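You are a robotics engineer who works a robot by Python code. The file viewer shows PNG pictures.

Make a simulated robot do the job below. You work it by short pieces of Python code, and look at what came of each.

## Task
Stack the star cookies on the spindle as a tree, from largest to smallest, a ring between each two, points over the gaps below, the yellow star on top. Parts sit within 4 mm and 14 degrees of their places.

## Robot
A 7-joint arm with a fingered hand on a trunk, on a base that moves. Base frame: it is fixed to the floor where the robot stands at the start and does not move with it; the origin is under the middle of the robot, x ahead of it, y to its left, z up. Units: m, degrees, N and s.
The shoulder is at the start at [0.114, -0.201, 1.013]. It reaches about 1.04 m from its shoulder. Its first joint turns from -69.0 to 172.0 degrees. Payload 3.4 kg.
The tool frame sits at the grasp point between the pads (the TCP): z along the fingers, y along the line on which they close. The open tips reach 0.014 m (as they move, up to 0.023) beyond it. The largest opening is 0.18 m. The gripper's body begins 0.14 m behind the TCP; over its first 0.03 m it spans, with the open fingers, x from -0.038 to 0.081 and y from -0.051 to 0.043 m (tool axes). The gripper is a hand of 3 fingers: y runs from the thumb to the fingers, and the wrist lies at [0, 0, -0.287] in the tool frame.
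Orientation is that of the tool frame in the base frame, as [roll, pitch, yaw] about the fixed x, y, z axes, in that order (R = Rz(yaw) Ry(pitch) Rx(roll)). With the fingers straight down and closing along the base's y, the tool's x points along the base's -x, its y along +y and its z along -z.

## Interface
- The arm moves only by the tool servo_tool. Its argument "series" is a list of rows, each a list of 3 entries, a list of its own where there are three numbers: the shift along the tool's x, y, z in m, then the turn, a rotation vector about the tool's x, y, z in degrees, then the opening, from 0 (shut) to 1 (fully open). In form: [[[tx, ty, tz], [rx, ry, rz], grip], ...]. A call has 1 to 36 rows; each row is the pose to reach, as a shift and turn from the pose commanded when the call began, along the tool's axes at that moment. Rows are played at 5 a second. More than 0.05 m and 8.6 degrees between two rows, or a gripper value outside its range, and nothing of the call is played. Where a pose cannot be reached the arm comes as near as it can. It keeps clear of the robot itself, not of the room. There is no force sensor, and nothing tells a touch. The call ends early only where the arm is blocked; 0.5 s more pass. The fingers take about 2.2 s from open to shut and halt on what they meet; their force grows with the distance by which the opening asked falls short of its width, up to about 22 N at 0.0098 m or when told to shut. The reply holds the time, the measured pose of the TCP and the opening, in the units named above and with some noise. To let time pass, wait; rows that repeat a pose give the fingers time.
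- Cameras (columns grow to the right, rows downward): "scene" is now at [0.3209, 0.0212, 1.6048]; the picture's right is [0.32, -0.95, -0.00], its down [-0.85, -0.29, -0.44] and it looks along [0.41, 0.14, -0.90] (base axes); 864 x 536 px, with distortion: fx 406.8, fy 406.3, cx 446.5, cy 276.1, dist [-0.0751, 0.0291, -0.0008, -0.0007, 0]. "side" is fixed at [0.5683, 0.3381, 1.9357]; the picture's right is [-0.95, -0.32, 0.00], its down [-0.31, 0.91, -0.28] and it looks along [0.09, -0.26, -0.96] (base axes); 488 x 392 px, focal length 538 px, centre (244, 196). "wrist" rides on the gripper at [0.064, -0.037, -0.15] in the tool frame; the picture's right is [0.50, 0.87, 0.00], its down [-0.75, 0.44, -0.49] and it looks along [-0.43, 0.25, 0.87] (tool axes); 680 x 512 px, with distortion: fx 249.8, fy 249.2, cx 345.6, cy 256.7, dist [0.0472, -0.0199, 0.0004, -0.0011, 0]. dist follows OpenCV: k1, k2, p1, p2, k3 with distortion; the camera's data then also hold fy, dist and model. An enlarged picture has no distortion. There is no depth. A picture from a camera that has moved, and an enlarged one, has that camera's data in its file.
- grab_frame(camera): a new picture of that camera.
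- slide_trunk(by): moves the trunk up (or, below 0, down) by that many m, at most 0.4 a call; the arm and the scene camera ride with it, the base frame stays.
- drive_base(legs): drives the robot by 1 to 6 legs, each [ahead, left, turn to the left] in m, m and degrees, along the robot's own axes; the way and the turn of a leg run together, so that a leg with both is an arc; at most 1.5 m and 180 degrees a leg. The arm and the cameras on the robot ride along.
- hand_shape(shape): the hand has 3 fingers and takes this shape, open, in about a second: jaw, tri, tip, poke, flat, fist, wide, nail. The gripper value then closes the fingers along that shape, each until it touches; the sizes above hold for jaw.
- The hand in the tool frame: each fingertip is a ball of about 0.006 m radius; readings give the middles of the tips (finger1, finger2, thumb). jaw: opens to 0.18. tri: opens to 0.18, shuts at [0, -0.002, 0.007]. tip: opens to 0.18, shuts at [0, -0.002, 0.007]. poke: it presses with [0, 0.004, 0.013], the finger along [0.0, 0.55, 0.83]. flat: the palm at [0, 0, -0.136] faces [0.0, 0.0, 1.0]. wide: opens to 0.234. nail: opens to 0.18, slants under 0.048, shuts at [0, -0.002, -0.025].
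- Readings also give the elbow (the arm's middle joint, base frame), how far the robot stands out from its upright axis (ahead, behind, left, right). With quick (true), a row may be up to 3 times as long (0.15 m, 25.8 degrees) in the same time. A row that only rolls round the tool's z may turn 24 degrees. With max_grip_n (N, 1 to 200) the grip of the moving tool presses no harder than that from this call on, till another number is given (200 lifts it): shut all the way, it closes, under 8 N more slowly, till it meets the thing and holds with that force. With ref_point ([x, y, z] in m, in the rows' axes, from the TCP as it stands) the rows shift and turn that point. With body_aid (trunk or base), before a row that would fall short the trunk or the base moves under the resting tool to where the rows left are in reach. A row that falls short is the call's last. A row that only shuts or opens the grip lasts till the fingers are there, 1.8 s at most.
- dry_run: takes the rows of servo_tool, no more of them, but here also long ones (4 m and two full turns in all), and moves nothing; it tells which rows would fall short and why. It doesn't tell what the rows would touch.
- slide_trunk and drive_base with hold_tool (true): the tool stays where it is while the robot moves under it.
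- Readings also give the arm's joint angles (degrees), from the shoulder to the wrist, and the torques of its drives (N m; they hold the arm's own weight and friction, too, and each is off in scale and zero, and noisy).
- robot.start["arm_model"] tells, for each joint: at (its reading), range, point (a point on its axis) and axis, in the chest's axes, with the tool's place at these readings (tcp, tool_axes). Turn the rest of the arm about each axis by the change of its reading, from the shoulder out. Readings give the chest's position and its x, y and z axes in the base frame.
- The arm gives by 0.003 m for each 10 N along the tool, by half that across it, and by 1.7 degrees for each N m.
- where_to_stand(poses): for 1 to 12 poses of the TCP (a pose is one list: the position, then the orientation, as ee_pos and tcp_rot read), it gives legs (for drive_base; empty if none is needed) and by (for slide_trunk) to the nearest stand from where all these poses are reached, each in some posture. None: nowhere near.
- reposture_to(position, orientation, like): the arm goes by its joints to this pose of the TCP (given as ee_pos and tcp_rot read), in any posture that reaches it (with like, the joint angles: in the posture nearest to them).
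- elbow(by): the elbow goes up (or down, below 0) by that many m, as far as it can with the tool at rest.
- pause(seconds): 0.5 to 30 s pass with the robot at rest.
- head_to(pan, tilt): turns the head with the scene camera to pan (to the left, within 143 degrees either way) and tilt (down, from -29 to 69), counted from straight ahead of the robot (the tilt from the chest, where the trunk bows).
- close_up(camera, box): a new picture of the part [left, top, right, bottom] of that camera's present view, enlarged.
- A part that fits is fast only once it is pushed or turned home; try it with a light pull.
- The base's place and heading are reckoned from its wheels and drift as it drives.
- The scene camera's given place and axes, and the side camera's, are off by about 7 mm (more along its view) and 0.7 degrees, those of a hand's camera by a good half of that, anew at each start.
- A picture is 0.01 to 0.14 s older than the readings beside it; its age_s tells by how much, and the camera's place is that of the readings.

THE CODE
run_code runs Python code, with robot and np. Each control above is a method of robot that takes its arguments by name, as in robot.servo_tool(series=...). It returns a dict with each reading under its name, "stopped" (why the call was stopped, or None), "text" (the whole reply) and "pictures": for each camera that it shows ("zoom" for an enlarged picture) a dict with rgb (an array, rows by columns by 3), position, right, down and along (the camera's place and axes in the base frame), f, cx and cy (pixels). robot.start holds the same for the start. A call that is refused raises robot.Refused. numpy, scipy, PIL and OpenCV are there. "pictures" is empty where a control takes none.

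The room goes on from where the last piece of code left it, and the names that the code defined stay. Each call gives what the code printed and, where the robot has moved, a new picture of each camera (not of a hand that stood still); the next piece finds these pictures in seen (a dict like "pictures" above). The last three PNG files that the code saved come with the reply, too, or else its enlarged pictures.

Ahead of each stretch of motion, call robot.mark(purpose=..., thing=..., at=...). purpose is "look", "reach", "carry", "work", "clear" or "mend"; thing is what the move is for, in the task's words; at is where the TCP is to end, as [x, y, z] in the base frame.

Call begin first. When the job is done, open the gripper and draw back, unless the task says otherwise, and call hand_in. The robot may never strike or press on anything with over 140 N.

Request:
begin()

```text
The code runs in /workdir/runs/start0.
clock: 0.0
ee_pos: [0.2193, 0.2895, 1.0868]
tcp_rot: [-180.0, -0.1, -180.0]
finger_gap: 0.1799
shape: jaw
fingertips: [[0.0828, 0.0478, 0.0067], [-0.0831, 0.0478, 0.0068], [0.0002, -0.096, 0.0064]]
joint angles: [152.3, -23.6, -65.0, 69.0, -53.6, 106.2, -163.1]
joint torques: [11.76, 10.33, 7.61, -4.26, 0.86, 0.03, -0.02]
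elbow: [0.3501, -0.0183, 1.2593]
trunk travel left (down, up): [-0.125, 0.417]
robot x, y, heading: [0.0004, 0.0006, 0.1]
stands out: [0.439, 0.267, 0.357, 0.278]
chest position: [0.0995, -0.0, 1.018]
chest axes: [[0.9471, 0.0, -0.321], [0.0, 1.0, -0.0001], [0.321, 0.0001, 0.9471]]
head pan, tilt: [18.6, 63.8]
at 0 s; pictures: scene, wrist, side
```

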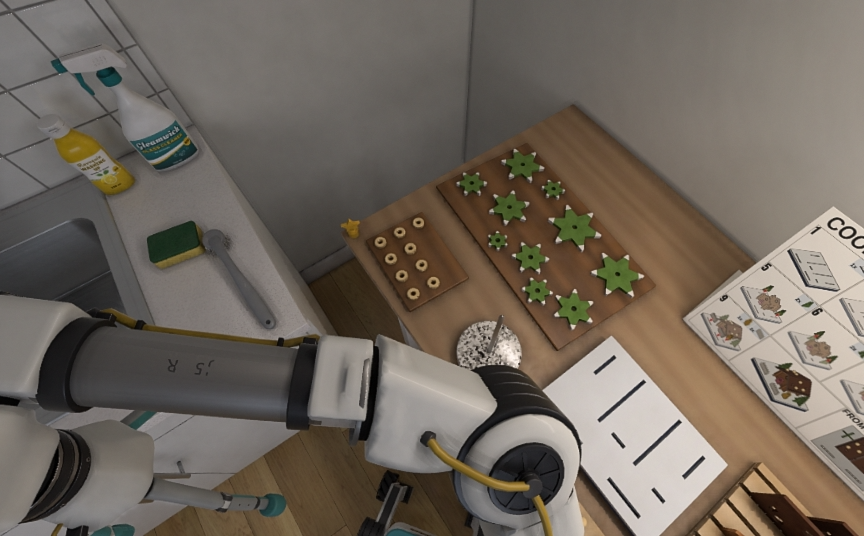

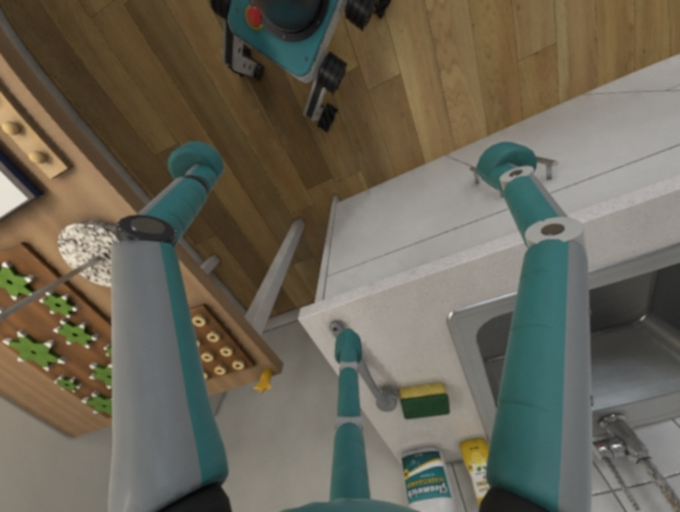

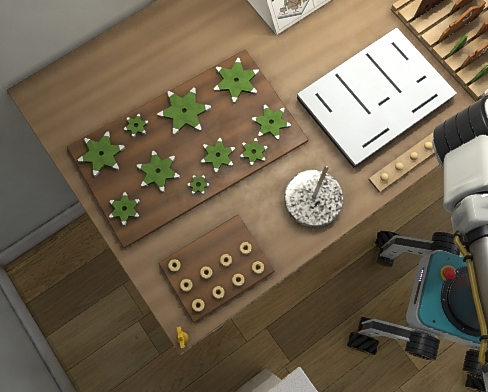

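```python
import json, pprint
print({k:(v if k!='pictures' else None) for k,v in robot.start.items()})
for k,p in robot.start['pictures'].items():
    print(k,{a:b for a,b in p.items() if a!='rgb'})
from PIL import Image
z1=robot.close_up(camera='side',box=[60,40,320,250])
z2=robot.close_up(camera='side',box=[140,200,290,360])
z3=robot.close_up(camera='scene',box=[420,130,670,360])
print(z1['text'])
print({a:b for a,b in z1['pictures']['zoom'].items() if a!='rgb'}, z1['pictures']['zoom']['rgb'].shape)
```

```text
{'stopped': None, 'text': 'clock: 0.0\nee_pos: [0.2193, 0.2895, 1.0868]\ntcp_rot: [-180.0, -0.1, -180.0]\nfinger_gap: 0.1799\nshape: jaw\nfingertips: [[0.0828, 0.0478, 0.0067], [-0.0831, 0.0478, 0.0068], [0.0002, -0.096, 0.0064]]\njoint angles: [152.3, -23.6, -65.0, 69.0, -53.6, 106.2, -163.1]\njoint torques: [11.76, 10.33, 7.61, -4.26, 0.86, 0.03, -0.02]\nelbow: [0.3501, -0.0183, 1.2593]\ntrunk travel left (down, up): [-0.125, 0.417]\nrobot x, y, heading: [0.0004, 0.0006, 0.1]\nstands out: [0.439, 0.267, 0.357, 0.278]\nchest position: [0.0995, -0.0, 1.018]\nchest axes: [[0.9471, 0.0, -0.321], [0.0, 1.0, -0.0001], [0.321, 0.0001, 0.9471]]\nhead pan, tilt: [18.6, 63.8]', 'clock': 0.0, 'ee_pos': [0.2193, 0.2895, 1.0868], 'tcp_rot': [-180.0, -0.1, -180.0], 'finger_gap': 0.1799, 'shape': 'jaw', 'fingertips': [[0.0828, 0.0478, 0.0067], [-0.0831, 0.0478, 0.0068], [0.0002, -0.096, 0.0064]], 'joint angles': [152.3, -23.6, -65.0, 69.0, -53.6, 106.2, -163.1], 'joint torques': [11.76, 10.33, 7.61, -4.26, 0.86, 0.03, -0.02], 'elbow': [0.3501, -0.0183, 1.2593], 'trunk travel left (down, up)': [-0.125, 0.417], 'robot x, y, heading': [0.0004, 0.0006, 0.1], 'stands out': [0.439, 0.267, 0.357, 0.278], 'chest position': [0.0995, -0.0, 1.018], 'chest axes': [[0.9471, 0.0, -0.321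], [0.0, 1.0, -0.0001], [0.321, 0.0001, 0.9471]], 'head pan, tilt': [18.6, 63.8], 'pictures': None, 'arm_model': {'at': [152.3, -23.63, -64.98, 68.99, -53.56, 106.16, -163.05], 'range': [[-66.0, 170.0], [-23.0, 147.0], [-147.0, 147.0], [2.0, 144.0], [-164.0, 164.0], [-115.0, 115.0], [-172.0, 172.0]], 'point': [[0.0159, -0.1262, -0.0004], [0.0159, -0.2011, -0.0004], [0.0647, -0.1548, 0.0935], [0.1611, -0.0202, 0.3084], [0.1397, 0.0866, 0.3538], [-0.0061, 0.2892, 0.3751], [0.0117, 0.2892, 0.323]], 'axis': [[0.0, -1.0, -0.0001], [0.8872, 0.0001, -0.4613], [0.4227, 0.4007, 0.8129], [-0.7258, -0.3875, 0.5684], [-0.3551, 0.9187, 0.1729], [-0.9051, -0.2915, -0.3096], [0.3236, 0.0002, -0.9462]], 'slides': [False, False, False, False, False, False, False], 'tcp': [0.0868, 0.2892, 0.1033], 'tool_axes': [[-0.9462, 0.0, -0.3236], [-0.0001, 1.0, 0.0001], [0.3236, 0.0002, -0.9462]]}}
scene {'position': array([0.3209, 0.0212, 1.6048]), 'right': array([ 0.3197, -0.9475, -0.0012]), 'down': array([-0.8521, -0.2869, -0.4377]), 'along': array([ 0.4144,  0.1409, -0.8991]), 'f': 406.8, 'cx': 446.5, 'cy': 276.1, 'fy': 406.3, 'dist': array([-0.0751,  0.0291, -0.0008, -0.0007,  0.    ]), 'model': 'radial', 'age_s': 0.101}
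wrist {'position': array([0.1561, 0.2529, 1.2379]), 'right': array([-5.002e-01,  8.659e-01, -3.000e-04]), 'down': array([0.7548, 0.4362, 0.4899]), 'along': array([ 0.4244,  0.2449, -0.8718]), 'f': 249.8, 'cx': 345.6, 'cy': 256.7, 'fy': 249.2, 'dist': array([ 0.0472, -0.0199,  0.0004, -0.0011,  0.    ]), 'model': 'radial', 'age_s': 0.094}
side {'position': array([0.5683, 0.3381, 1.9357]), 'right': array([-0.9458, -0.3247,  0.    ]), 'down': array([-0.3118,  0.9081, -0.2794]), 'along': array([ 0.0907, -0.2643, -0.9602]), 'f': 538.5, 'cx': 244.0, 'cy': 196.0, 'age_s': 0.091}
1.87 times; it has an f, cx and cy of its own
{'position': array([0.5683, 0.3381, 1.9357]), 'right': array([-0.9458, -0.3247,  0.    ]), 'down': array([-0.3118,  0.9081, -0.2794]), 'along': array([ 0.0907, -0.2643, -0.9602]), 'f': 1005.2, 'cx': 344.8, 'cy': 291.2, 'age_s': 0.091} (392, 488, 3)
at 0 s; pictures: 002_zoom.png, 003_zoom.png, 004_zoom.png
```

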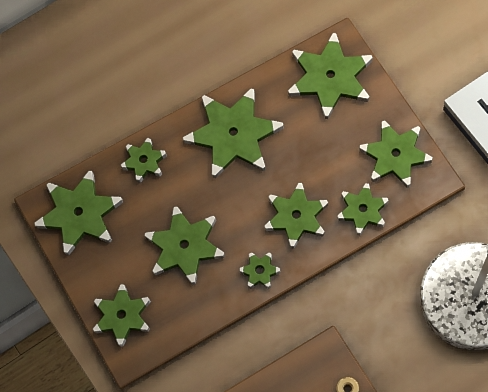

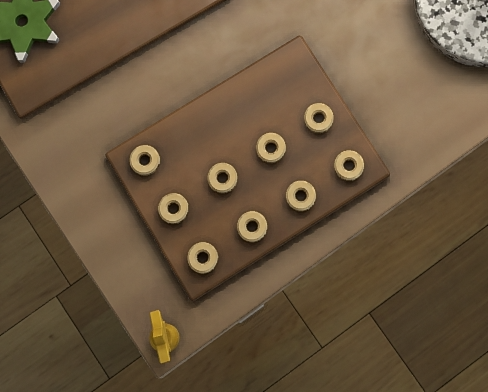

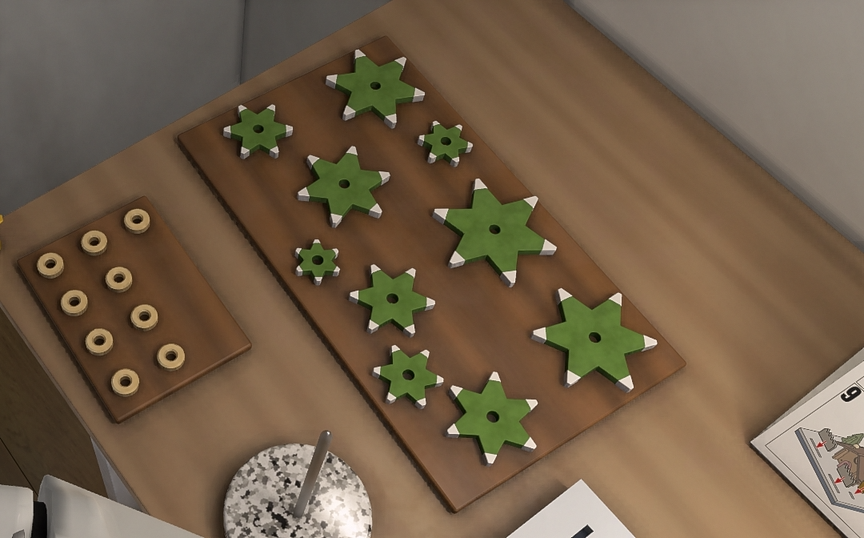

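```python
def cu(cam,box):
    return robot.close_up(camera=cam,box=box)['pictures']['zoom']
A1=cu('scene',[440,295,540,385])
A2=cu('scene',[320,200,400,260])
A3=cu('side',[270,155,360,235])
for a in (A1,A2,A3): print(a['rgb'].shape,a['f'],a['cx'],a['cy'])
```

```text
(538, 864, 3) 2396.2 172.8 -111.5
(538, 864, 3) 3601.2 1202.6 680.4
(392, 488, 3) 2638.7 -103.9 200.9
at 0 s; pictures: 005_zoom.png, 006_zoom.png, 007_zoom.png
```

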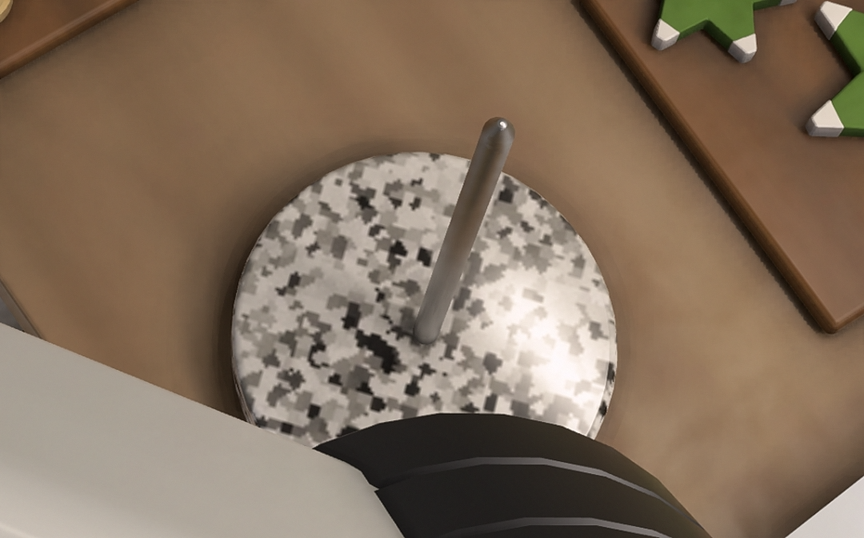

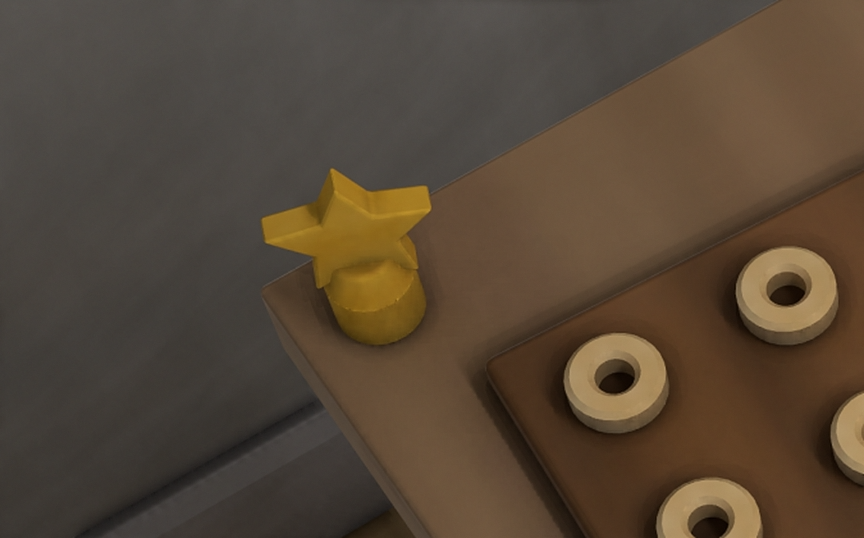

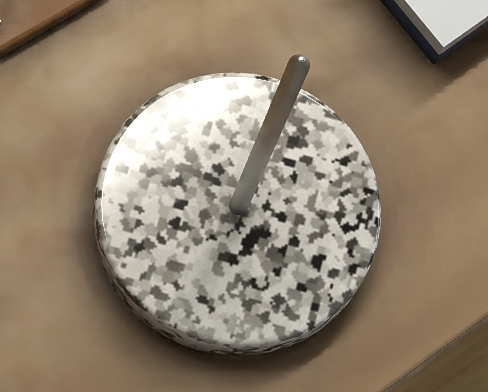

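```python
import cv2
from scipy.spatial.transform import Rotation as Rot
from scipy.optimize import least_squares
np.set_printoptions(precision=4,suppress=True,linewidth=150)
def camR(c): 
    M=np.array([c['right'],c['down'],c['along']],float)
    u,s,vt=np.linalg.svd(M); return u@vt
def Kof(c): return np.array([[c['f'],0,c['cx']],[0,c.get('fy',c['f']) or c['f'],c['cy']],[0,0,1.]])
def distof(c):
    d=c.get('dist',None)
    return np.zeros(5) if d is None else np.array(d,float)
def proj(c,P):
    P=np.atleast_2d(np.array(P,float))
    Q=(P-c['position'])@camR(c).T
    uv,_=cv2.projectPoints(Q,np.zeros(3),np.zeros(3),Kof(c),distof(c))
    return uv.reshape(-1,2)
def ray(c,uv):
    uv=np.atleast_2d(np.array(uv,float))
    n=cv2.undistortPointsIter(uv.reshape(-1,1,2),Kof(c),distof(c),None,None,(3,50,1e-9)).reshape(-1,2)
    d=np.c_[n,np.ones(len(n))]@camR(c)
    return d/np.linalg.norm(d,axis=1,keepdims=True)
def onz(c,uv,z):
    d=ray(c,uv); t=(z-c['position'][2])/d[:,2]
    return c['position']+d*t[:,None]
def tri(obs):
    A=np.zeros((3,3));b=np.zeros(3)
    for c,uv in obs:
        d=ray(c,uv)[0];M=np.eye(3)-np.outer(d,d);A+=M;b+=M@c['position']
    P=np.linalg.solve(A,b)
    return P,[np.linalg.norm(np.cross(ray(c,uv)[0],P-c['position'])) for c,uv in obs]
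Z1=z1['pictures']['zoom'];Z2=z2['pictures']['zoom'];Z3=z3['pictures']['zoom']
st_side=[(233,131),(330,74),(78,211),(184,244),(395,152),(296,214),(121,314),(363,208),(143,158),(259,269)]
st_scene=[(495,229),(595,337),(376,86),(344,184),(492,417),(392,298),(258,129),(408,375),(445,141),(317,260)]
for a,b in zip(st_side,st_scene): print(tri([(Z1,a),(Z3,b)]))
rg_side=[(145,159),(173,207),(203,257),(222,177),(252,226),(271,147),(301,195),(319,117),(349,165)]
rg_scene=[(137,219),(94,241),(50,264),(119,278),(74,302),(144,316),(99,341),(171,356),(125,381)]
print()
for a,b in zip(rg_side,rg_scene): print(tri([(Z2,a),(Z3,b)]))
print('tip',tri([(A1,(499,130)),(A3,(299,63))]))
print('base',tri([(A1,(427,333)),(A3,(239,206))]))
```

```text
(array([ 0.8485, -0.0872,  0.8867]), [np.float64(0.0020137337581853276), np.float64(0.0020137337581853758)])
(array([ 0.7678, -0.1912,  0.8851]), [np.float64(0.002718259853741514), np.float64(0.002718259853741537)])
(array([0.9783, 0.0583, 0.8856]), [np.float64(0.000786520282368388), np.float64(0.0007865202823684311)])
(array([0.8511, 0.0575, 0.8887]), [np.float64(0.0015028534416266165), np.float64(0.0015028534416265248)])
(array([ 0.6649, -0.1205,  0.8878]), [np.float64(0.0035431333285395232), np.float64(0.003543133328539705)])
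(array([ 0.7458, -0.0143,  0.8906]), [np.float64(0.0022175594638860433), np.float64(0.0022175594638859353)])
(array([0.8861, 0.1534, 0.8897]), [np.float64(0.0009732135157328244), np.float64(0.000973213515733076)])
(array([ 0.6776, -0.0446,  0.8913]), [np.float64(0.002510722372517412), np.float64(0.0025107223725173975)])
(array([ 0.9325, -0.0226,  0.8874]), [np.float64(0.0022083522987264644), np.float64(0.0022083522987265255)])
(array([0.7623, 0.0588, 0.8905]), [np.float64(0.002179543279712177), np.float64(0.002179543279711989)])

(array([0.7486, 0.2275, 0.8939]), [np.float64(0.0006414901948100923), np.float64(0.0006414901948098452)])
(array([0.714 , 0.2558, 0.8943]), [np.float64(0.0008564858765120118), np.float64(0.0008564858765119011)])
(array([0.6785, 0.2842, 0.8948]), [np.float64(0.0005338366893750602), np.float64(0.00053383668937495)])
(array([0.6859, 0.2211, 0.893 ]), [np.float64(0.0008443259033146091), np.float64(0.0008443259033146197)])
(array([0.6504, 0.2495, 0.8937]), [np.float64(0.0008817469226409895), np.float64(0.0008817469226409085)])
(array([0.6569, 0.1864, 0.8944]), [np.float64(0.0011545568210024394), np.float64(0.0011545568210023934)])
(array([0.6219, 0.2146, 0.8946]), [np.float64(0.001134953019452308), np.float64(0.0011349530194523366)])
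(array([0.6285, 0.1513, 0.8942]), [np.float64(0.001388791164078317), np.float64(0.0013887911640782684)])
(array([0.5937, 0.18  , 0.8956]), [np.float64(0.001141014623833658), np.float64(0.0011410146238336639)])
tip (array([0.5327, 0.0099, 1.0718]), [np.float64(0.0022812072546183034), np.float64(0.0022812072546182062)])
base (array([0.5316, 0.0105, 0.898 ]), [np.float64(0.0019886514363732758), np.float64(0.0019886514363734774)])
at 0 s; pictures: none, as the robot has not moved
```

```python
stars0=np.array([tri([(Z1,a),(Z3,b)])[0] for a,b in zip(st_side,st_scene)])
rings0=np.array([tri([(Z2,a),(Z3,b)])[0] for a,b in zip(rg_side,rg_scene)])
S0=robot.start['pictures']['scene'];D0=robot.start['pictures']['side'];W0=robot.start['pictures']['wrist']
print('table corner',tri([(A2,(263,290)),(Z2,(160,377))]))
print('table corner far',tri([(S0,(574,104)),(D0,(8,90))]))
print('edge',onz(D0,[(183,350),(300,275),(430,190)],0.87))
print('counter corner',tri([(S0,(322,337)),(W0,(300,311))]), tri([(D0,(300,368)),(W0,(300,311))]))
print('counter', onz(S0,[(322,337),(195,125)],0.9), onz(W0,[(300,311),(450,264),(600,215),(679,185)],0.9))
print('floor stuff', onz(D0,[(358,342),(385,243),(425,345),(410,300)],0.05))
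print('table leg',onz(W0,[(298,220)],0.0))
poses=[[*stars0[2][:2],0.90,180,0,180],[*stars0[8][:2],0.90,180,0,180],[*stars0[1][:2],0.90,180,0,180],[*stars0[6][:2],0.90,180,0,180],[0.532,0.01,1.11,180,0,180],[0.532,0.01,0.93,180,0,180],[0.68,0.355,0.93,180,0,180],[*stars0[2][:2],1.0,180,0,180]]
r=robot.where_to_stand(poses=poses);print(r['text'])
for i in range(10):
    r=robot.where_to_stand(poses=[[*stars0[i][:2],0.90,180,0,180]]);print(i,r['text'])
```

```text
table corner (array([0.6807, 0.3784, 0.8803]), [np.float64(0.0006233809426032653), np.float64(0.0006233809426031552)])
table corner far (array([ 1.2375, -0.0177,  0.8675]), [np.float64(0.0009097071566148301), np.float64(0.0009097071566148066)])
edge [[ 0.6797  0.3711  0.87  ]
 [ 0.5115  0.1627  0.87  ]
 [ 0.3094 -0.0923  0.87  ]]
counter corner (array([0.4642, 0.3256, 0.8828]), [np.float64(0.012017043552470769), np.float64(0.012017043552470736)]) (array([0.4613, 0.3324, 0.8944]), [np.float64(0.0022998455783452337), np.float64(0.0022998455783452177)])
counter [[0.4574 0.306  0.9   ]
 [0.8392 0.8463 0.9   ]] [[0.4558 0.3333 0.9   ]
 [0.2501 0.4961 0.9   ]
 [0.0863 0.6201 0.9   ]
 [0.0067 0.6737 0.9   ]]
floor stuff [[ 0.2151  0.1801  0.05  ]
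 [ 0.2156 -0.1791  0.05  ]
 [-0.0014  0.1161  0.05  ]
 [ 0.0829 -0.0133  0.05  ]]
table leg [[0.692  0.2743 0.    ]]
legs: [[0.225, 0.0, 0.0], [0.0, 0.0, 30.0]]
by: 0.0
0 legs: [[0.15, 0.075, 0.0]]
by: -0.1
1 legs: [[0.075, 0.0, 0.0]]
by: 0.0
2 legs: [[0.3, 0.075, 0.0], [0.0, 0.0, 15.0]]
by: 0.0
3 legs: [[0.225, 0.0, 0.0]]
by: 0.0
4 legs: []
by: 0.0
5 legs: [[0.075, 0.075, 0.0]]
by: 0.0
6 legs: [[0.3, 0.075, 0.0]]
by: 0.0
7 legs: []
by: -0.1
8 legs: [[0.3, 0.075, 0.0]]
by: 0.0
9 legs: [[0.15, 0.0, 0.0]]
by: 0.0
at 0 s; pictures: scene, wrist, side
```

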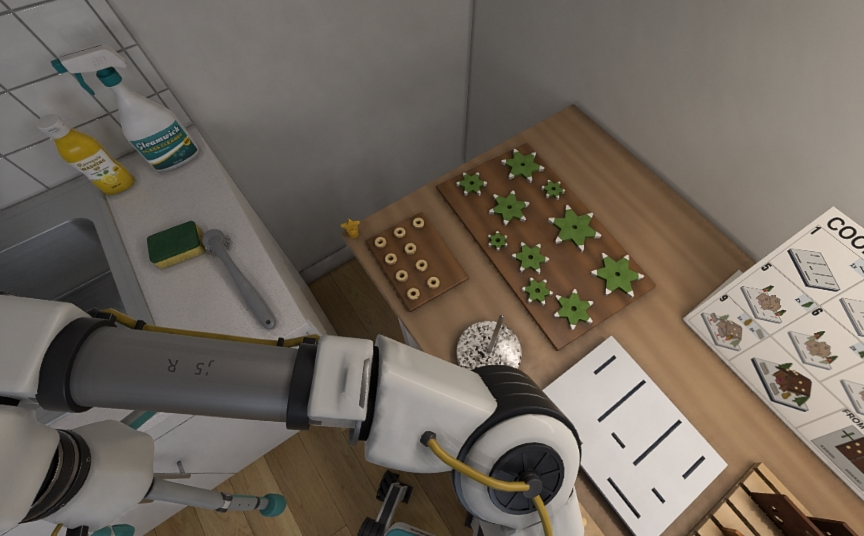

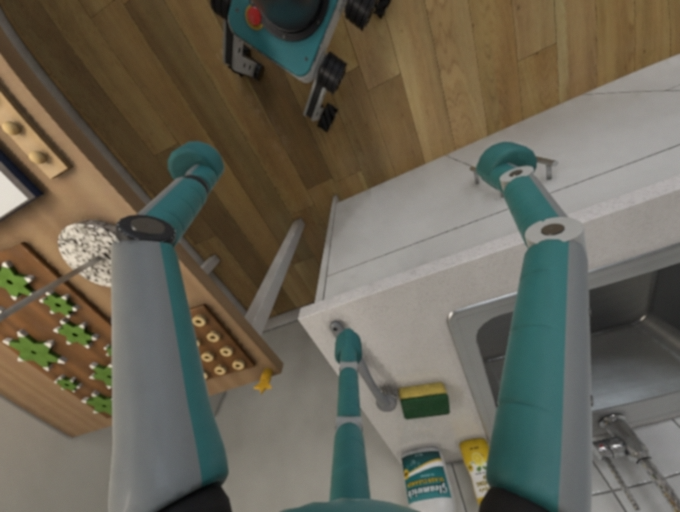

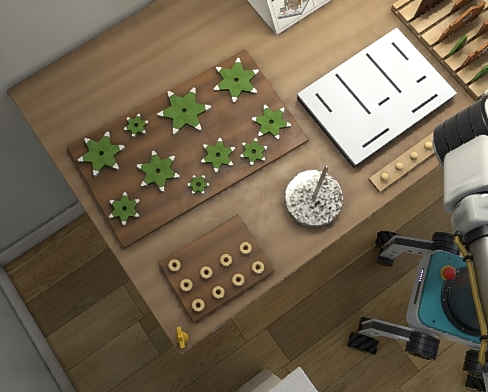

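```python
B1=cu('side',[320,90,488,392])
B2=cu('wrist',[150,0,450,200])
B3=cu('scene',[660,190,864,536])
```

```text
at 0 s; pictures: 020_zoom.png, 021_zoom.png, 022_zoom.png
```

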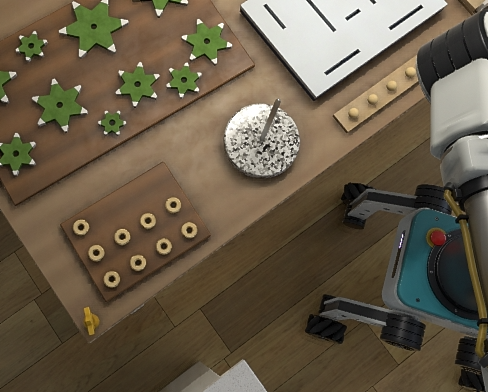

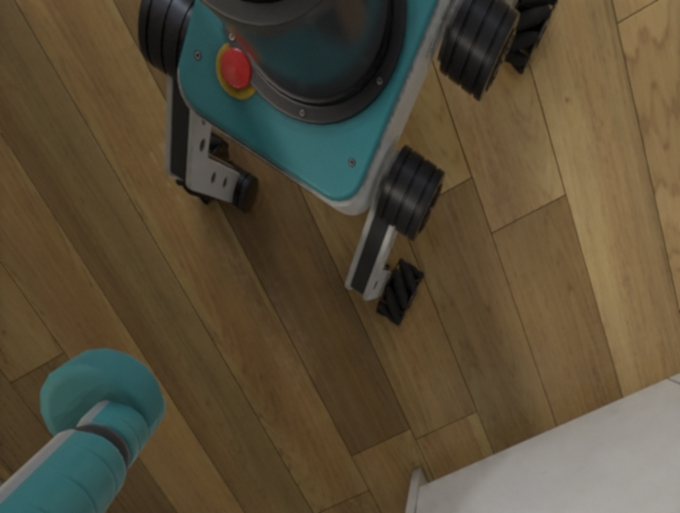

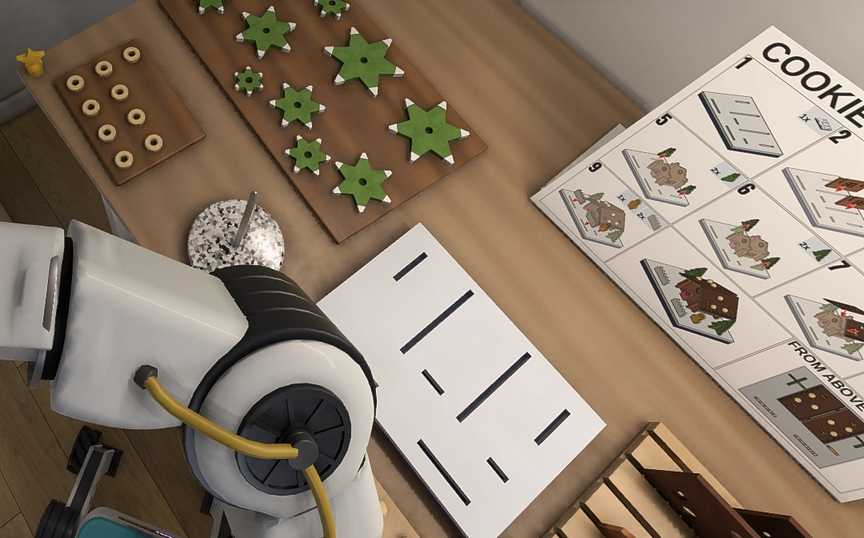

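```python
am=robot.start['arm_model']
AT=np.array(am['at']);PT=np.array(am['point']);AX=np.array(am['axis']);AX/=np.linalg.norm(AX,axis=1,keepdims=True)
RNG=np.array(am['range'])
T0=np.eye(4);T0[:3,:3]=np.array(am['tool_axes']).T;T0[:3,3]=am['tcp']
u,s,vt=np.linalg.svd(T0[:3,:3]);T0[:3,:3]=u@vt
def fk(q):
    T=np.eye(4);pts=[]
    for i in range(7):
        pts.append((T@np.r_[PT[i],1])[:3])
        R=Rot.from_rotvec(AX[i]*np.radians(q[i]-AT[i])).as_matrix()
        E=np.eye(4);E[:3,:3]=R;E[:3,3]=PT[i]-R@PT[i]
        T=T@E
    return T@T0,np.array(pts)
for q in ([0,0,0,0,0,0,0],):
    T,p=fk(q);print(T,p)
n_=np.array([0.776,-0.631])
import itertools
for P in [(1.05,0.0),(1.1,-0.05),(1.0,-0.3),(1.0,0.2),(0.9,-0.45),(0.8,-0.6),(0.7,-0.8),(1.15,0.0),(0.6,-0.95),(0.95,0.06),(0.98,0.06)]:
    for z in (0.9,):
        r=robot.where_to_stand(poses=[[*P,z,180,0,180]])
        L=r.get('legs');print(P,L,r.get('by'), None if not L else round(float(0.279-n_@np.array(L[0][:2])),3))
```

```text
[[-0.0002  1.      0.0038  0.0199]
 [ 1.      0.0002  0.0001 -0.2673]
 [ 0.0001  0.0038 -1.     -1.0277]
 [ 0.      0.      0.      1.    ]] [[ 0.0159 -0.1262 -0.0004]
 [ 0.0159 -0.2011 -0.0004]
 [ 0.0164 -0.2011 -0.1159]
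 [ 0.0496 -0.2011 -0.3852]
 [ 0.0179 -0.201  -0.4989]
 [ 0.0188 -0.2673 -0.7404]
 [ 0.019  -0.2674 -0.7955]]
(1.05, 0.0) [[0.3, 0.075, 0.0], [0.0, 0.0, 30.0]] 0.0 0.094
(1.1, -0.05) [[0.3, 0.075, 0.0], [0.0, 0.0, 30.0]] 0.0 0.094
(1.0, -0.3) [[0.3, 0.075, 0.0], [0.0, 0.0, 15.0]] 0.0 0.094
(1.0, 0.2) [[0.3, 0.075, 0.0], [0.0, 0.0, 30.0]] 0.0 0.094
(0.9, -0.45) [[0.3, 0.075, 0.0]] 0.0 0.094
(0.8, -0.6) [[0.15, -0.15, 0.0]] 0.0 0.068
(0.7, -0.8) [[0.15, -0.225, 0.0], [0.0, 0.0, 15.0]] 0.2 0.021
(1.15, 0.0) [[0.375, 0.15, 0.0], [0.0, 0.0, 60.0]] 0.0 0.083
(0.6, -0.95) [[0.0, -0.375, 0.0], [0.0, 0.0, 15.0]] 0.0 0.042
(0.95, 0.06) [[0.3, 0.075, 0.0]] 0.0 0.094
(0.98, 0.06) [[0.3, 0.075, 0.0], [0.0, 0.0, 15.0]] 0.0 0.094
at 0 s; pictures: scene, wrist, side
```

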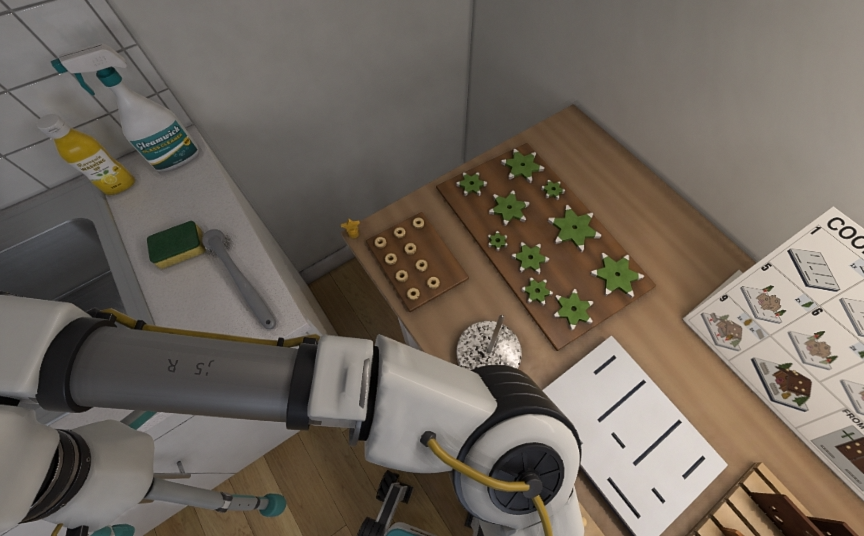

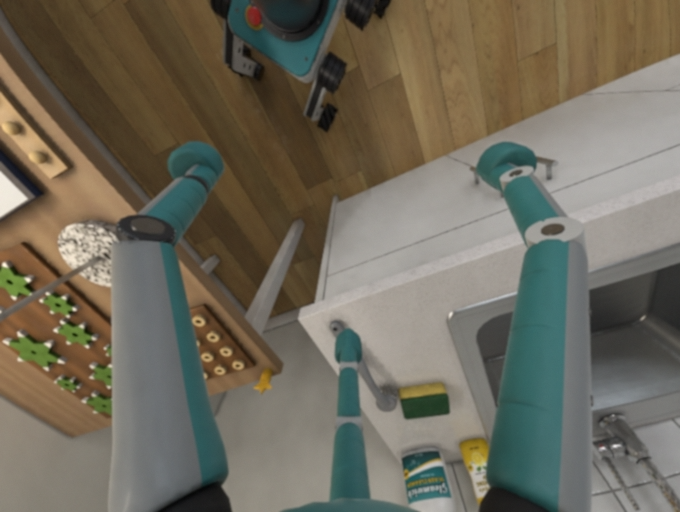

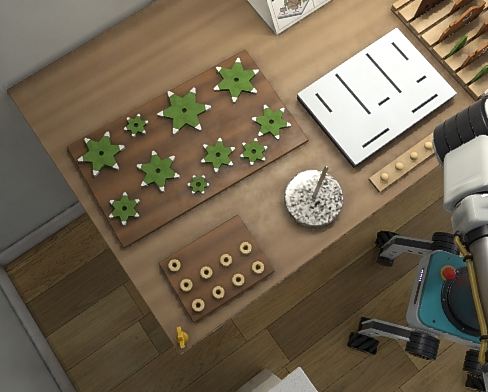

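```python
print('cabinet foot',onz(W0,[(335,200),(450,155),(560,103),(679,55)],0.0)@np.array([0.604,0.797,0]))
def fkJ(q):
    T=np.eye(4);pts=[];axs=[]
    for i in range(7):
        pts.append(T[:3,:3]@PT[i]+T[:3,3]);axs.append(T[:3,:3]@AX[i])
        a=AX[i];th=np.radians(q[i]-AT[i]);K=np.array([[0,-a[2],a[1]],[a[2],0,-a[0]],[-a[1],a[0],0]])
        R=np.eye(3)+np.sin(th)*K+(1-np.cos(th))*K@K
        E=np.eye(4);E[:3,:3]=R;E[:3,3]=PT[i]-R@PT[i]
        T=T@E
    return T@T0,np.array(pts),np.array(axs)
def chestT(x,y,h,cx,cz,pitch):
    T=np.eye(4);Rz=Rot.from_euler('z',h,degrees=True).as_matrix()
    T[:3,:3]=Rz@Rot.from_euler('y',pitch,degrees=True).as_matrix();T[:3,3]=np.array([x,y,0])+Rz@np.array([cx,0,cz]);return T
# sample arm postures with hand straight down (6 joints; joint 7 is free), for given chest pitch
def ik_down(C,P,q0,it=60):
    q=np.array(q0,float);Ci=np.linalg.inv(C);p=(Ci@np.r_[P,1])[:3];zd=Ci[:3,:3]@np.array([0,0,-1.])
    for k in range(it):
        T,pts,axs=fkJ(q)
        e=np.r_[p-T[:3,3],0.3*np.cross(T[:3,2],zd)]
        if np.linalg.norm(e)<2e-4 and T[:3,2]@zd>0: return q,True,(C[:3,:3]@pts.T).T+C[:3,3]
        J=np.r_[np.cross(axs,T[:3,3]-pts).T,0.3*(axs-np.outer(axs@T[:3,2],T[:3,2])).T]
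        dq=J.T@np.linalg.solve(J@J.T+1e-4*np.eye(6),e)
        m=np.abs(dq).max()
        if m>0.4:dq*=0.4/m
        q=np.clip(q+np.degrees(dq),RNG[:,0],RNG[:,1])
    return q,False,None
rng=np.random.default_rng(0)
def best(C,P,n=14):
    b=None
    for k in range(n):
        q0=np.array([rng.uniform(40,160),rng.uniform(-10,110),rng.uniform(-120,20),rng.uniform(30,130),rng.uniform(-140,20),rng.uniform(50,110),0])
        q,ok,pts=ik_down(C,P,q0,30)
        if ok:
            m=np.minimum(q-RNG[:,0],RNG[:,1]-q)[:6].min()
            if b is None or m>b[0]: b=(m,q,pts)
    return b
targets={'far':[0.978,0.058,0.93],'sp_hi':[0.532,0.01,1.11],'sp_lo':[0.532,0.01,0.93],'yel':[0.68,0.355,0.96],'ring':[0.594,0.18,0.90]}
import time;t=time.time()
for st in [(0.225,0,30),(0.225,0,15),(0.26,0.06,15)]:
  for (cx,cz,pi) in [(0.0995,1.018,18.7),(0.05,1.15,9),(0.0,1.25,0),(0,1.42,0)]:
    C=chestT(*st,cx,cz,pi);out=[]
    for k,P in targets.items():
        b=best(C,P,8);out.append(f"{k}:"+('--' if b is None else f"{b[0]:.0f}(ez {b[2][3,2]:.2f})"))
    print(st,cz,*out)
print(time.time()-t)
```

```text
cabinet foot [0.614  0.6289 0.6067 0.605 ]
(0.225, 0, 30) 1.018 far:16(ez 1.19) sp_hi:5(ez 1.25) sp_lo:3(ez 1.09) yel:20(ez 1.20) ring:23(ez 1.16)
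(0.225, 0, 30) 1.15 far:28(ez 1.23) sp_hi:14(ez 1.31) sp_lo:-- yel:30(ez 1.27) ring:13(ez 1.11)
(0.225, 0, 30) 1.25 far:25(ez 1.22) sp_hi:11(ez 1.33) sp_lo:6(ez 1.27) yel:31(ez 1.32) ring:23(ez 1.18)
(0.225, 0, 30) 1.42 far:38(ez 1.30) sp_hi:6(ez 1.43) sp_lo:16(ez 1.41) yel:30(ez 1.33) ring:42(ez 1.32)
(0.225, 0, 15) 1.018 far:6(ez 1.10) sp_hi:7(ez 1.28) sp_lo:11(ez 1.12) yel:15(ez 1.20) ring:28(ez 1.19)
(0.225, 0, 15) 1.15 far:28(ez 1.22) sp_hi:20(ez 1.35) sp_lo:8(ez 1.16) yel:15(ez 1.22) ring:37(ez 1.28)
(0.225, 0, 15) 1.25 far:20(ez 1.21) sp_hi:19(ez 1.42) sp_lo:14(ez 1.33) yel:13(ez 1.24) ring:38(ez 1.27)
(0.225, 0, 15) 1.42 far:-- sp_hi:14(ez 1.41) sp_lo:24(ez 1.35) yel:10(ez 1.30) ring:37(ez 1.28)
(0.26, 0.06, 15) 1.018 far:16(ez 1.15) sp_hi:11(ez 1.31) sp_lo:2(ez 1.06) yel:24(ez 1.23) ring:22(ez 1.24)
(0.26, 0.06, 15) 1.15 far:29(ez 1.23) sp_hi:7(ez 1.27) sp_lo:-- yel:24(ez 1.24) ring:23(ez 1.17)
(0.26, 0.06, 15) 1.25 far:29(ez 1.24) sp_hi:8(ez 1.46) sp_lo:4(ez 1.32) yel:23(ez 1.25) ring:32(ez 1.31)
(0.26, 0.06, 15) 1.42 far:34(ez 1.29) sp_hi:4(ez 1.49) sp_lo:14(ez 1.35) yel:22(ez 1.32) ring:38(ez 1.32)
2.884225606918335
at 0 s; pictures: none, as the robot has not moved
```

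```python
def cu_at(cam,full,P,half):
    uv=proj(full,P)[0];h,w=full['rgb'].shape[:2]
    hw=half;hh=half*h/w
    l=min(max(uv[0]-hw,0),w-2*hw);t=min(max(uv[1]-hh,0),h-2*hh)
    return cu(cam,[int(round(l)),int(round(t)),int(round(l+2*hw)),int(round(t+2*hh))])
SS=[cu_at('scene',S0,p,56) for p in stars0]
SD=[cu_at('side',D0,p,40) for p in stars0]
RS=cu_at('scene',S0,rings0.mean(0),88);RD=cu_at('side',D0,rings0.mean(0),62)
YD=cu_at('side',D0,[0.675,0.35,0.9],30)
def topview(c,P,z,half,res=0.0002):
    n=int(2*half/res);g=(np.arange(n)-(n-1)/2)*res
    X=P[0]-g[:,None]+0*g[None,:];Y=P[1]-g[None,:]+0*g[:,None]   # x up, y left
    uv=proj(c,np.c_[X.ravel(),Y.ravel(),np.full(X.size,z)]).astype(np.float32).reshape(n,n,2)
    return cv2.remap(np.ascontiguousarray(c['rgb']),uv[...,0],uv[...,1],cv2.INTER_LINEAR)
def save(a,name): Image.fromarray(np.ascontiguousarray(a).astype(np.uint8)).save(name)
tv=[topview(SS[i],stars0[i],stars0[i][2],0.062,0.0004) for i in range(10)]
save(np.vstack([np.hstack(tv[:5]),np.hstack(tv[5:])]),'a.png')
save(SS[0]['rgb'],'b.png');save(SS[9]['rgb'],'c.png')
```

```text
at 0 s; pictures: a.png, b.png, c.png
```

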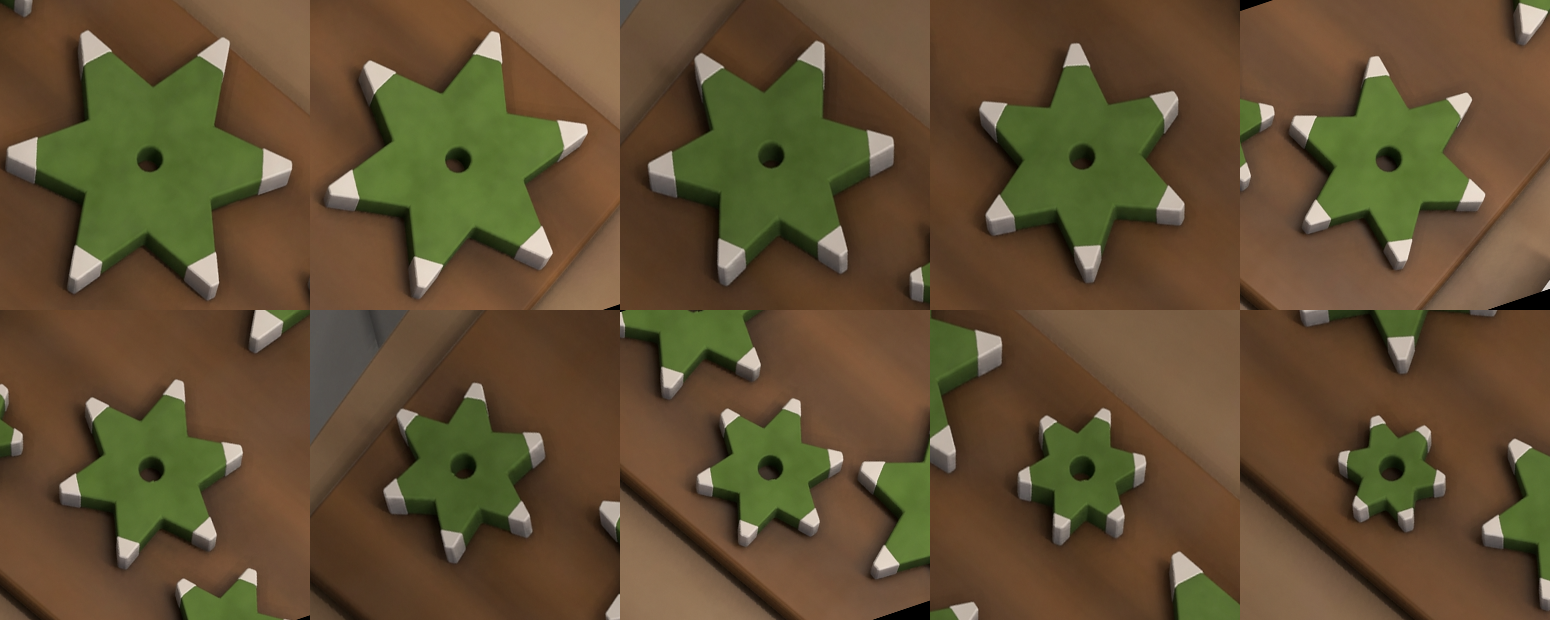

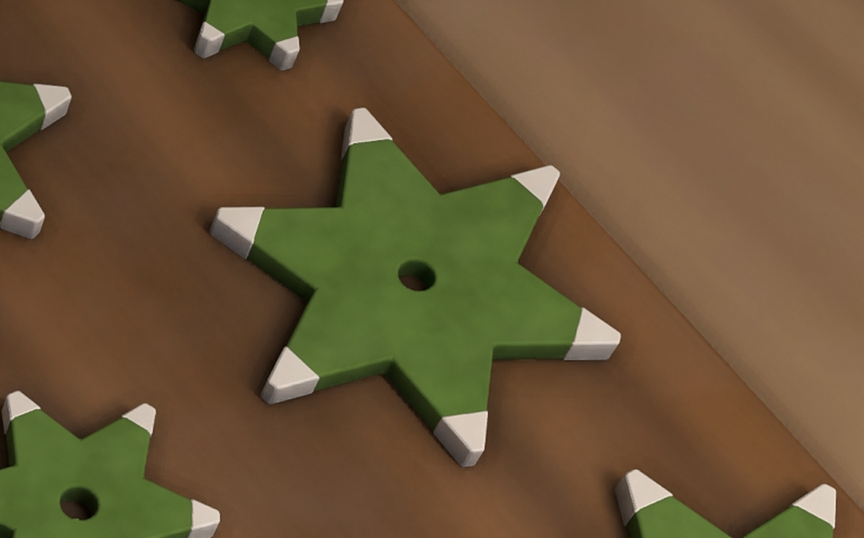

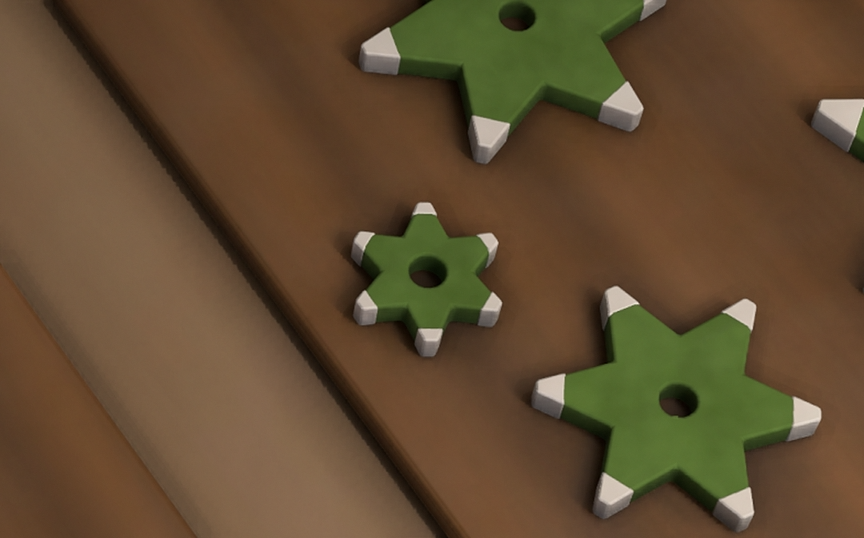

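```python
from scipy import ndimage as ndi
from scipy.optimize import minimize
def star_poly(Ro,Ri,w,ang):
    P=[]
    for k in range(6):
        a=np.radians(ang+60*k);u=np.array([np.cos(a),np.sin(a)]);v=np.array([-u[1],u[0]])
        P+= [u*Ro-v*w,u*Ro+v*w];b=a+np.pi/6;P.append(Ri*np.array([np.cos(b),np.sin(b)]))
    return np.array(P)
def starmask(rgb):
    f=cv2.GaussianBlur(rgb.astype(np.float32),(0,0),0.8);r,g,b=f[...,0],f[...,1],f[...,2]
    green=(g>r*1.03)&(g>b*1.35)
    white=(b>0.78*r)&(r>75)
    return green|white
def sil(c,x,y,z,Ro,Ri,w,ang,th,shape,sc=1):
    p=star_poly(Ro,Ri,w,ang)+[x,y]
    t=proj(c,np.c_[p,np.full(18,z)]);b=proj(c,np.c_[p,np.full(18,z-th)])
    im=np.zeros(shape,np.uint8)
    F=lambda a:np.round(a*16).astype(np.int32)
    cv2.fillPoly(im,[F(t)],255,cv2.LINE_AA,4);cv2.fillPoly(im,[F(b)],255,cv2.LINE_AA,4)
    for i in range(18):
        j=(i+1)%18;cv2.fillPoly(im,[F(np.array([t[i],t[j],b[j],b[i]]))],255,cv2.LINE_AA,4)
    return im.astype(np.float32)/255
def fit_star(c,P,Ro0,ang0=None,th=0.008):
    m=ndi.binary_closing(starmask(c['rgb']),iterations=2);m=ndi.binary_fill_holes(m)
    lab,n=ndi.label(m);uv=proj(c,P)[0].astype(int);m=(lab==lab[uv[1],uv[0]]).astype(np.float32)
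    m=cv2.GaussianBlur(m,(0,0),1.5)
    def res(p): return (cv2.GaussianBlur(sil(c,p[0]/1e3,p[1]/1e3,P[2],p[2]/1e3,p[3]/1e3,0.0015,p[4],p[5]/1e3,m.shape),(0,0),1.5)-m)[::2,::2].ravel()
    if ang0 is None:
        ang0=min(range(0,60,5),key=lambda a:(res([P[0]*1e3,P[1]*1e3,Ro0*1e3,Ro0*530,a,th*1e3])**2).sum())
    p=np.array([P[0]*1e3,P[1]*1e3,Ro0*1e3,Ro0*530,ang0,th*1e3])
    for it in range(12):
        r0=res(p);J=np.array([(res(p+0.3*e)-res(p-0.3*e))/0.6 for e in np.eye(6)]).T
        d=-np.linalg.lstsq(J,r0,rcond=None)[0];p=p+np.clip(d,-2,2)
        if np.abs(d).max()<0.02:break
    return p,(res(p)**2).sum()
FS=[];FD=[]
for i in range(10):
    a,ea=fit_star(SS[i],stars0[i],0.057-0.004*i);b,eb=fit_star(SD[i],stars0[i],0.057-0.004*i)
    FS.append(a);FD.append(b);print(i,np.round(a,1),round(ea),np.round(b,1),round(eb))
save(RS['rgb'],'a.png');save(YD['rgb'],'b.png')
```

```text
0 [846.8 -85.1  56.5  28.7  27.2   7. ] 82 [849.3 -88.7  56.8  29.2  28.1   5.4] 93
1 [ 765.8 -188.5   52.6   26.8   43.6    7.1] 199 [ 768.4 -194.    53.1   27.4   44.3    4.5] 108
2 [978.1  59.8  49.   24.9  36.4   7.3] 39 [978.7  57.7  49.2  25.2  37.    6.8] 63
3 [850.6  58.7  44.6  22.7   3.3   7.7] 76 [851.8  56.4  45.1  23.7   4.    4.7] 58
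4 [ 663.2 -118.    40.9   21.4    7.9    6.3] 127 [ 665.7 -123.9   40.9   21.5    8.5    5.7] 78
5 [744.1 -12.8  36.7  19.3  42.2   7. ] 68 [746.8 -16.3  37.   19.6  42.9   6.6] 60
6 [885.8 154.1  33.1  17.3  50.    7.6] 22 [886.3 152.8  33.5  18.2  50.6   4.8] 39
7 [676.5 -42.7  28.9  15.7  39.    7.7] 33 [679.2 -47.1  29.1  15.8  39.6   7.1] 43
8 [930.9 -21.5  25.1  13.9  37.6   7.6] 17 [933.1 -23.6  25.5  14.7  38.2   5.3] 42
9 [761.1  60.1  21.2  11.9  17.7   7.4] 26 [762.8  57.2  21.4  12.5  18.5   6. ] 20
at 0 s; pictures: a.png, b.png
```

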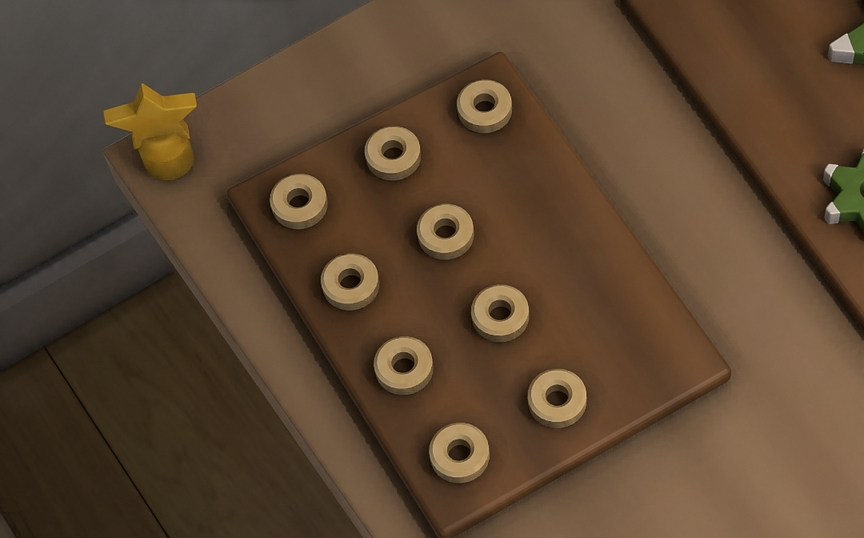

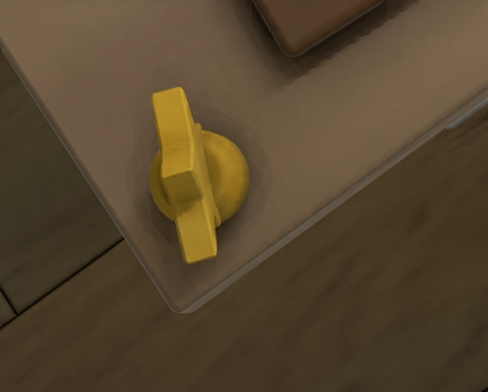

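```python
LOG=[]
robot.mark(purpose='reach',thing='largest star cookie',at=[0.848,-0.087,0.90])
r=robot.slide_trunk(by=0.25);print(r['text']);LOG.append(r)
```

```text
clock: 3.7
ee_pos: [0.2189, 0.2888, 1.3355]
tcp_rot: [-179.9, -0.2, -180.0]
finger_gap: 0.1799
shape: jaw
fingertips: [[0.0828, 0.0478, 0.0067], [-0.0831, 0.0478, 0.0068], [0.0002, -0.096, 0.0064]]
joint angles: [125.7, -23.4, -62.8, 62.5, -65.7, 113.5, -171.4]
joint torques: [15.87, 7.75, 7.91, -2.53, 0.75, 0.09, -0.05]
elbow: [0.3037, -0.0212, 1.4693]
trunk travel left (down, up): [-0.375, 0.167]
robot x, y, heading: [0.0003, 0.0006, 0.1]
stands out: [0.385, 0.268, 0.347, 0.278]
chest position: [0.0108, 0.0003, 1.267]
chest axes: [[0.9996, 0.0, -0.0271], [0.0, 1.0, -0.0001], [0.0271, 0.0001, 0.9996]]
head pan, tilt: [18.6, 63.8]
at 4 s; pictures: scene, wrist, side
```

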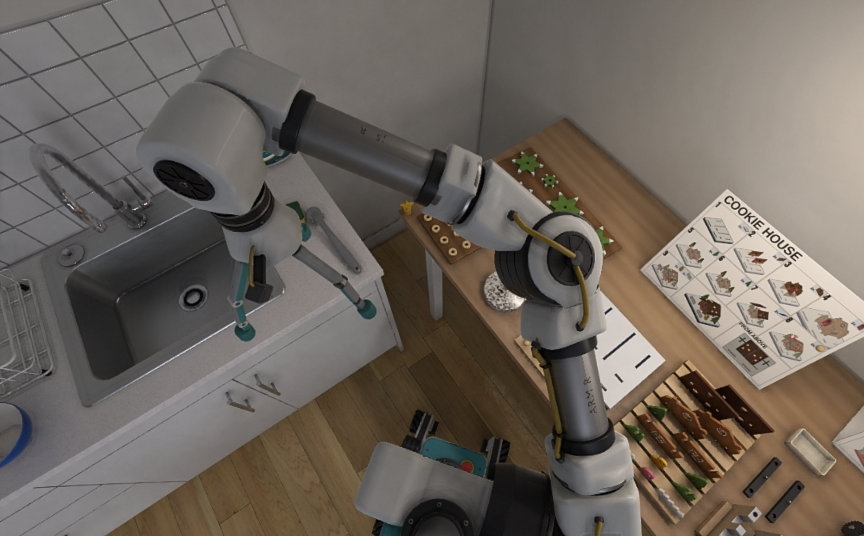

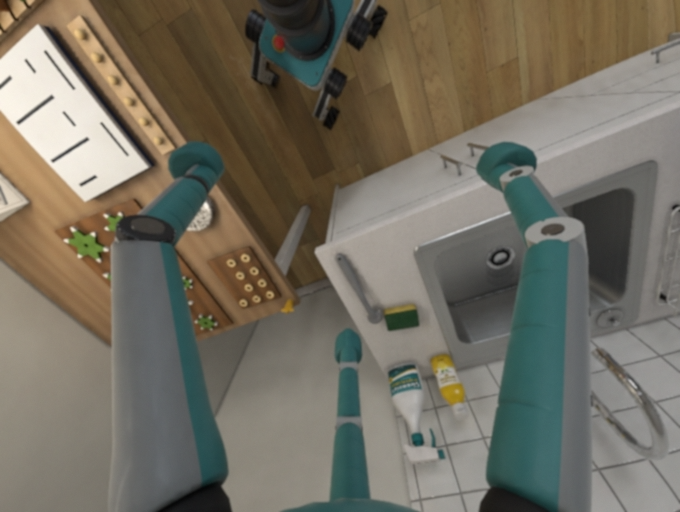

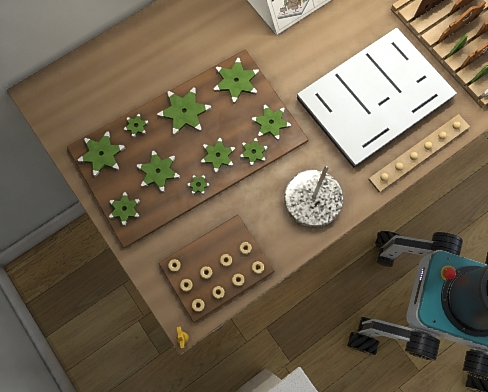

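```python
S1=seen['scene'];W1=seen['wrist']
targets={'far':[0.978,0.058,0.92],'sp_hi':[0.532,0.01,1.11],'sp_mid':[0.532,0.01,1.0],'sp_lo':[0.532,0.01,0.93],'yel':[0.675,0.35,0.98],'s6':[0.886,0.153,0.92]}
for st in [(0.2,0,15),(0.2,0,25),(0.18,-0.03,20),(0.18,-0.03,30),(0.225,0,10),(0.225,0,20),(0.24,0.03,5),(0.24,0.03,15),(0.27,0.06,0),(0.27,0.06,10),(0.15,-0.08,30),(0.15,-0.08,45)]:
    C=chestT(*st,0.0108,1.267,1.55);out=[]
    for k,P in targets.items():
        b=best(C,P,16);out.append(f"{k}:"+('--' if b is None else f"{b[0]:.0f}"))
    h=np.radians(52.8-st[2])
    print(st,'table %.3f counter %.3f'%(0.299-0.781*st[0]+0.624*st[1],0.604*st[0]+0.797*st[1]+0.267*np.cos(h)+0.21*np.sin(h)),*out)
r=robot.where_to_stand(poses=[[*P,180,0,180] for P in targets.values()]);print(r['text'])
```

```text
(0.2, 0, 15) table 0.143 counter 0.460 far:-- sp_hi:20 sp_mid:16 sp_lo:17 yel:14 s6:32
(0.2, 0, 25) table 0.143 counter 0.455 far:32 sp_hi:14 sp_mid:10 sp_lo:11 yel:27 s6:35
(0.18, -0.03, 20) table 0.140 counter 0.423 far:-- sp_hi:22 sp_mid:19 sp_lo:19 yel:15 s6:30
(0.18, -0.03, 30) table 0.140 counter 0.412 far:26 sp_hi:17 sp_mid:13 sp_lo:13 yel:29 s6:35
(0.225, 0, 10) table 0.123 counter 0.474 far:15 sp_hi:19 sp_mid:16 sp_lo:16 yel:8 s6:28
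(0.225, 0, 20) table 0.123 counter 0.474 far:35 sp_hi:14 sp_mid:10 sp_lo:10 yel:21 s6:37
(0.24, 0.03, 5) table 0.130 counter 0.504 far:21 sp_hi:17 sp_mid:13 sp_lo:14 yel:8 s6:27
(0.24, 0.03, 15) table 0.130 counter 0.509 far:36 sp_hi:12 sp_mid:8 sp_lo:8 yel:20 s6:35
(0.27, 0.06, 0) table 0.126 counter 0.540 far:27 sp_hi:13 sp_mid:9 sp_lo:9 yel:7 s6:27
(0.27, 0.06, 10) table 0.126 counter 0.549 far:35 sp_hi:8 sp_mid:3 sp_lo:4 yel:19 s6:38
(0.15, -0.08, 30) table 0.132 counter 0.354 far:-- sp_hi:26 sp_mid:23 sp_lo:23 yel:17 s6:21
(0.15, -0.08, 45) table 0.132 counter 0.320 far:28 sp_hi:17 sp_mid:13 sp_lo:14 yel:33 s6:36
legs: [[0.3, 0.075, 0.0]]
by: -0.1
at 4 s; pictures: scene, wrist, side
```

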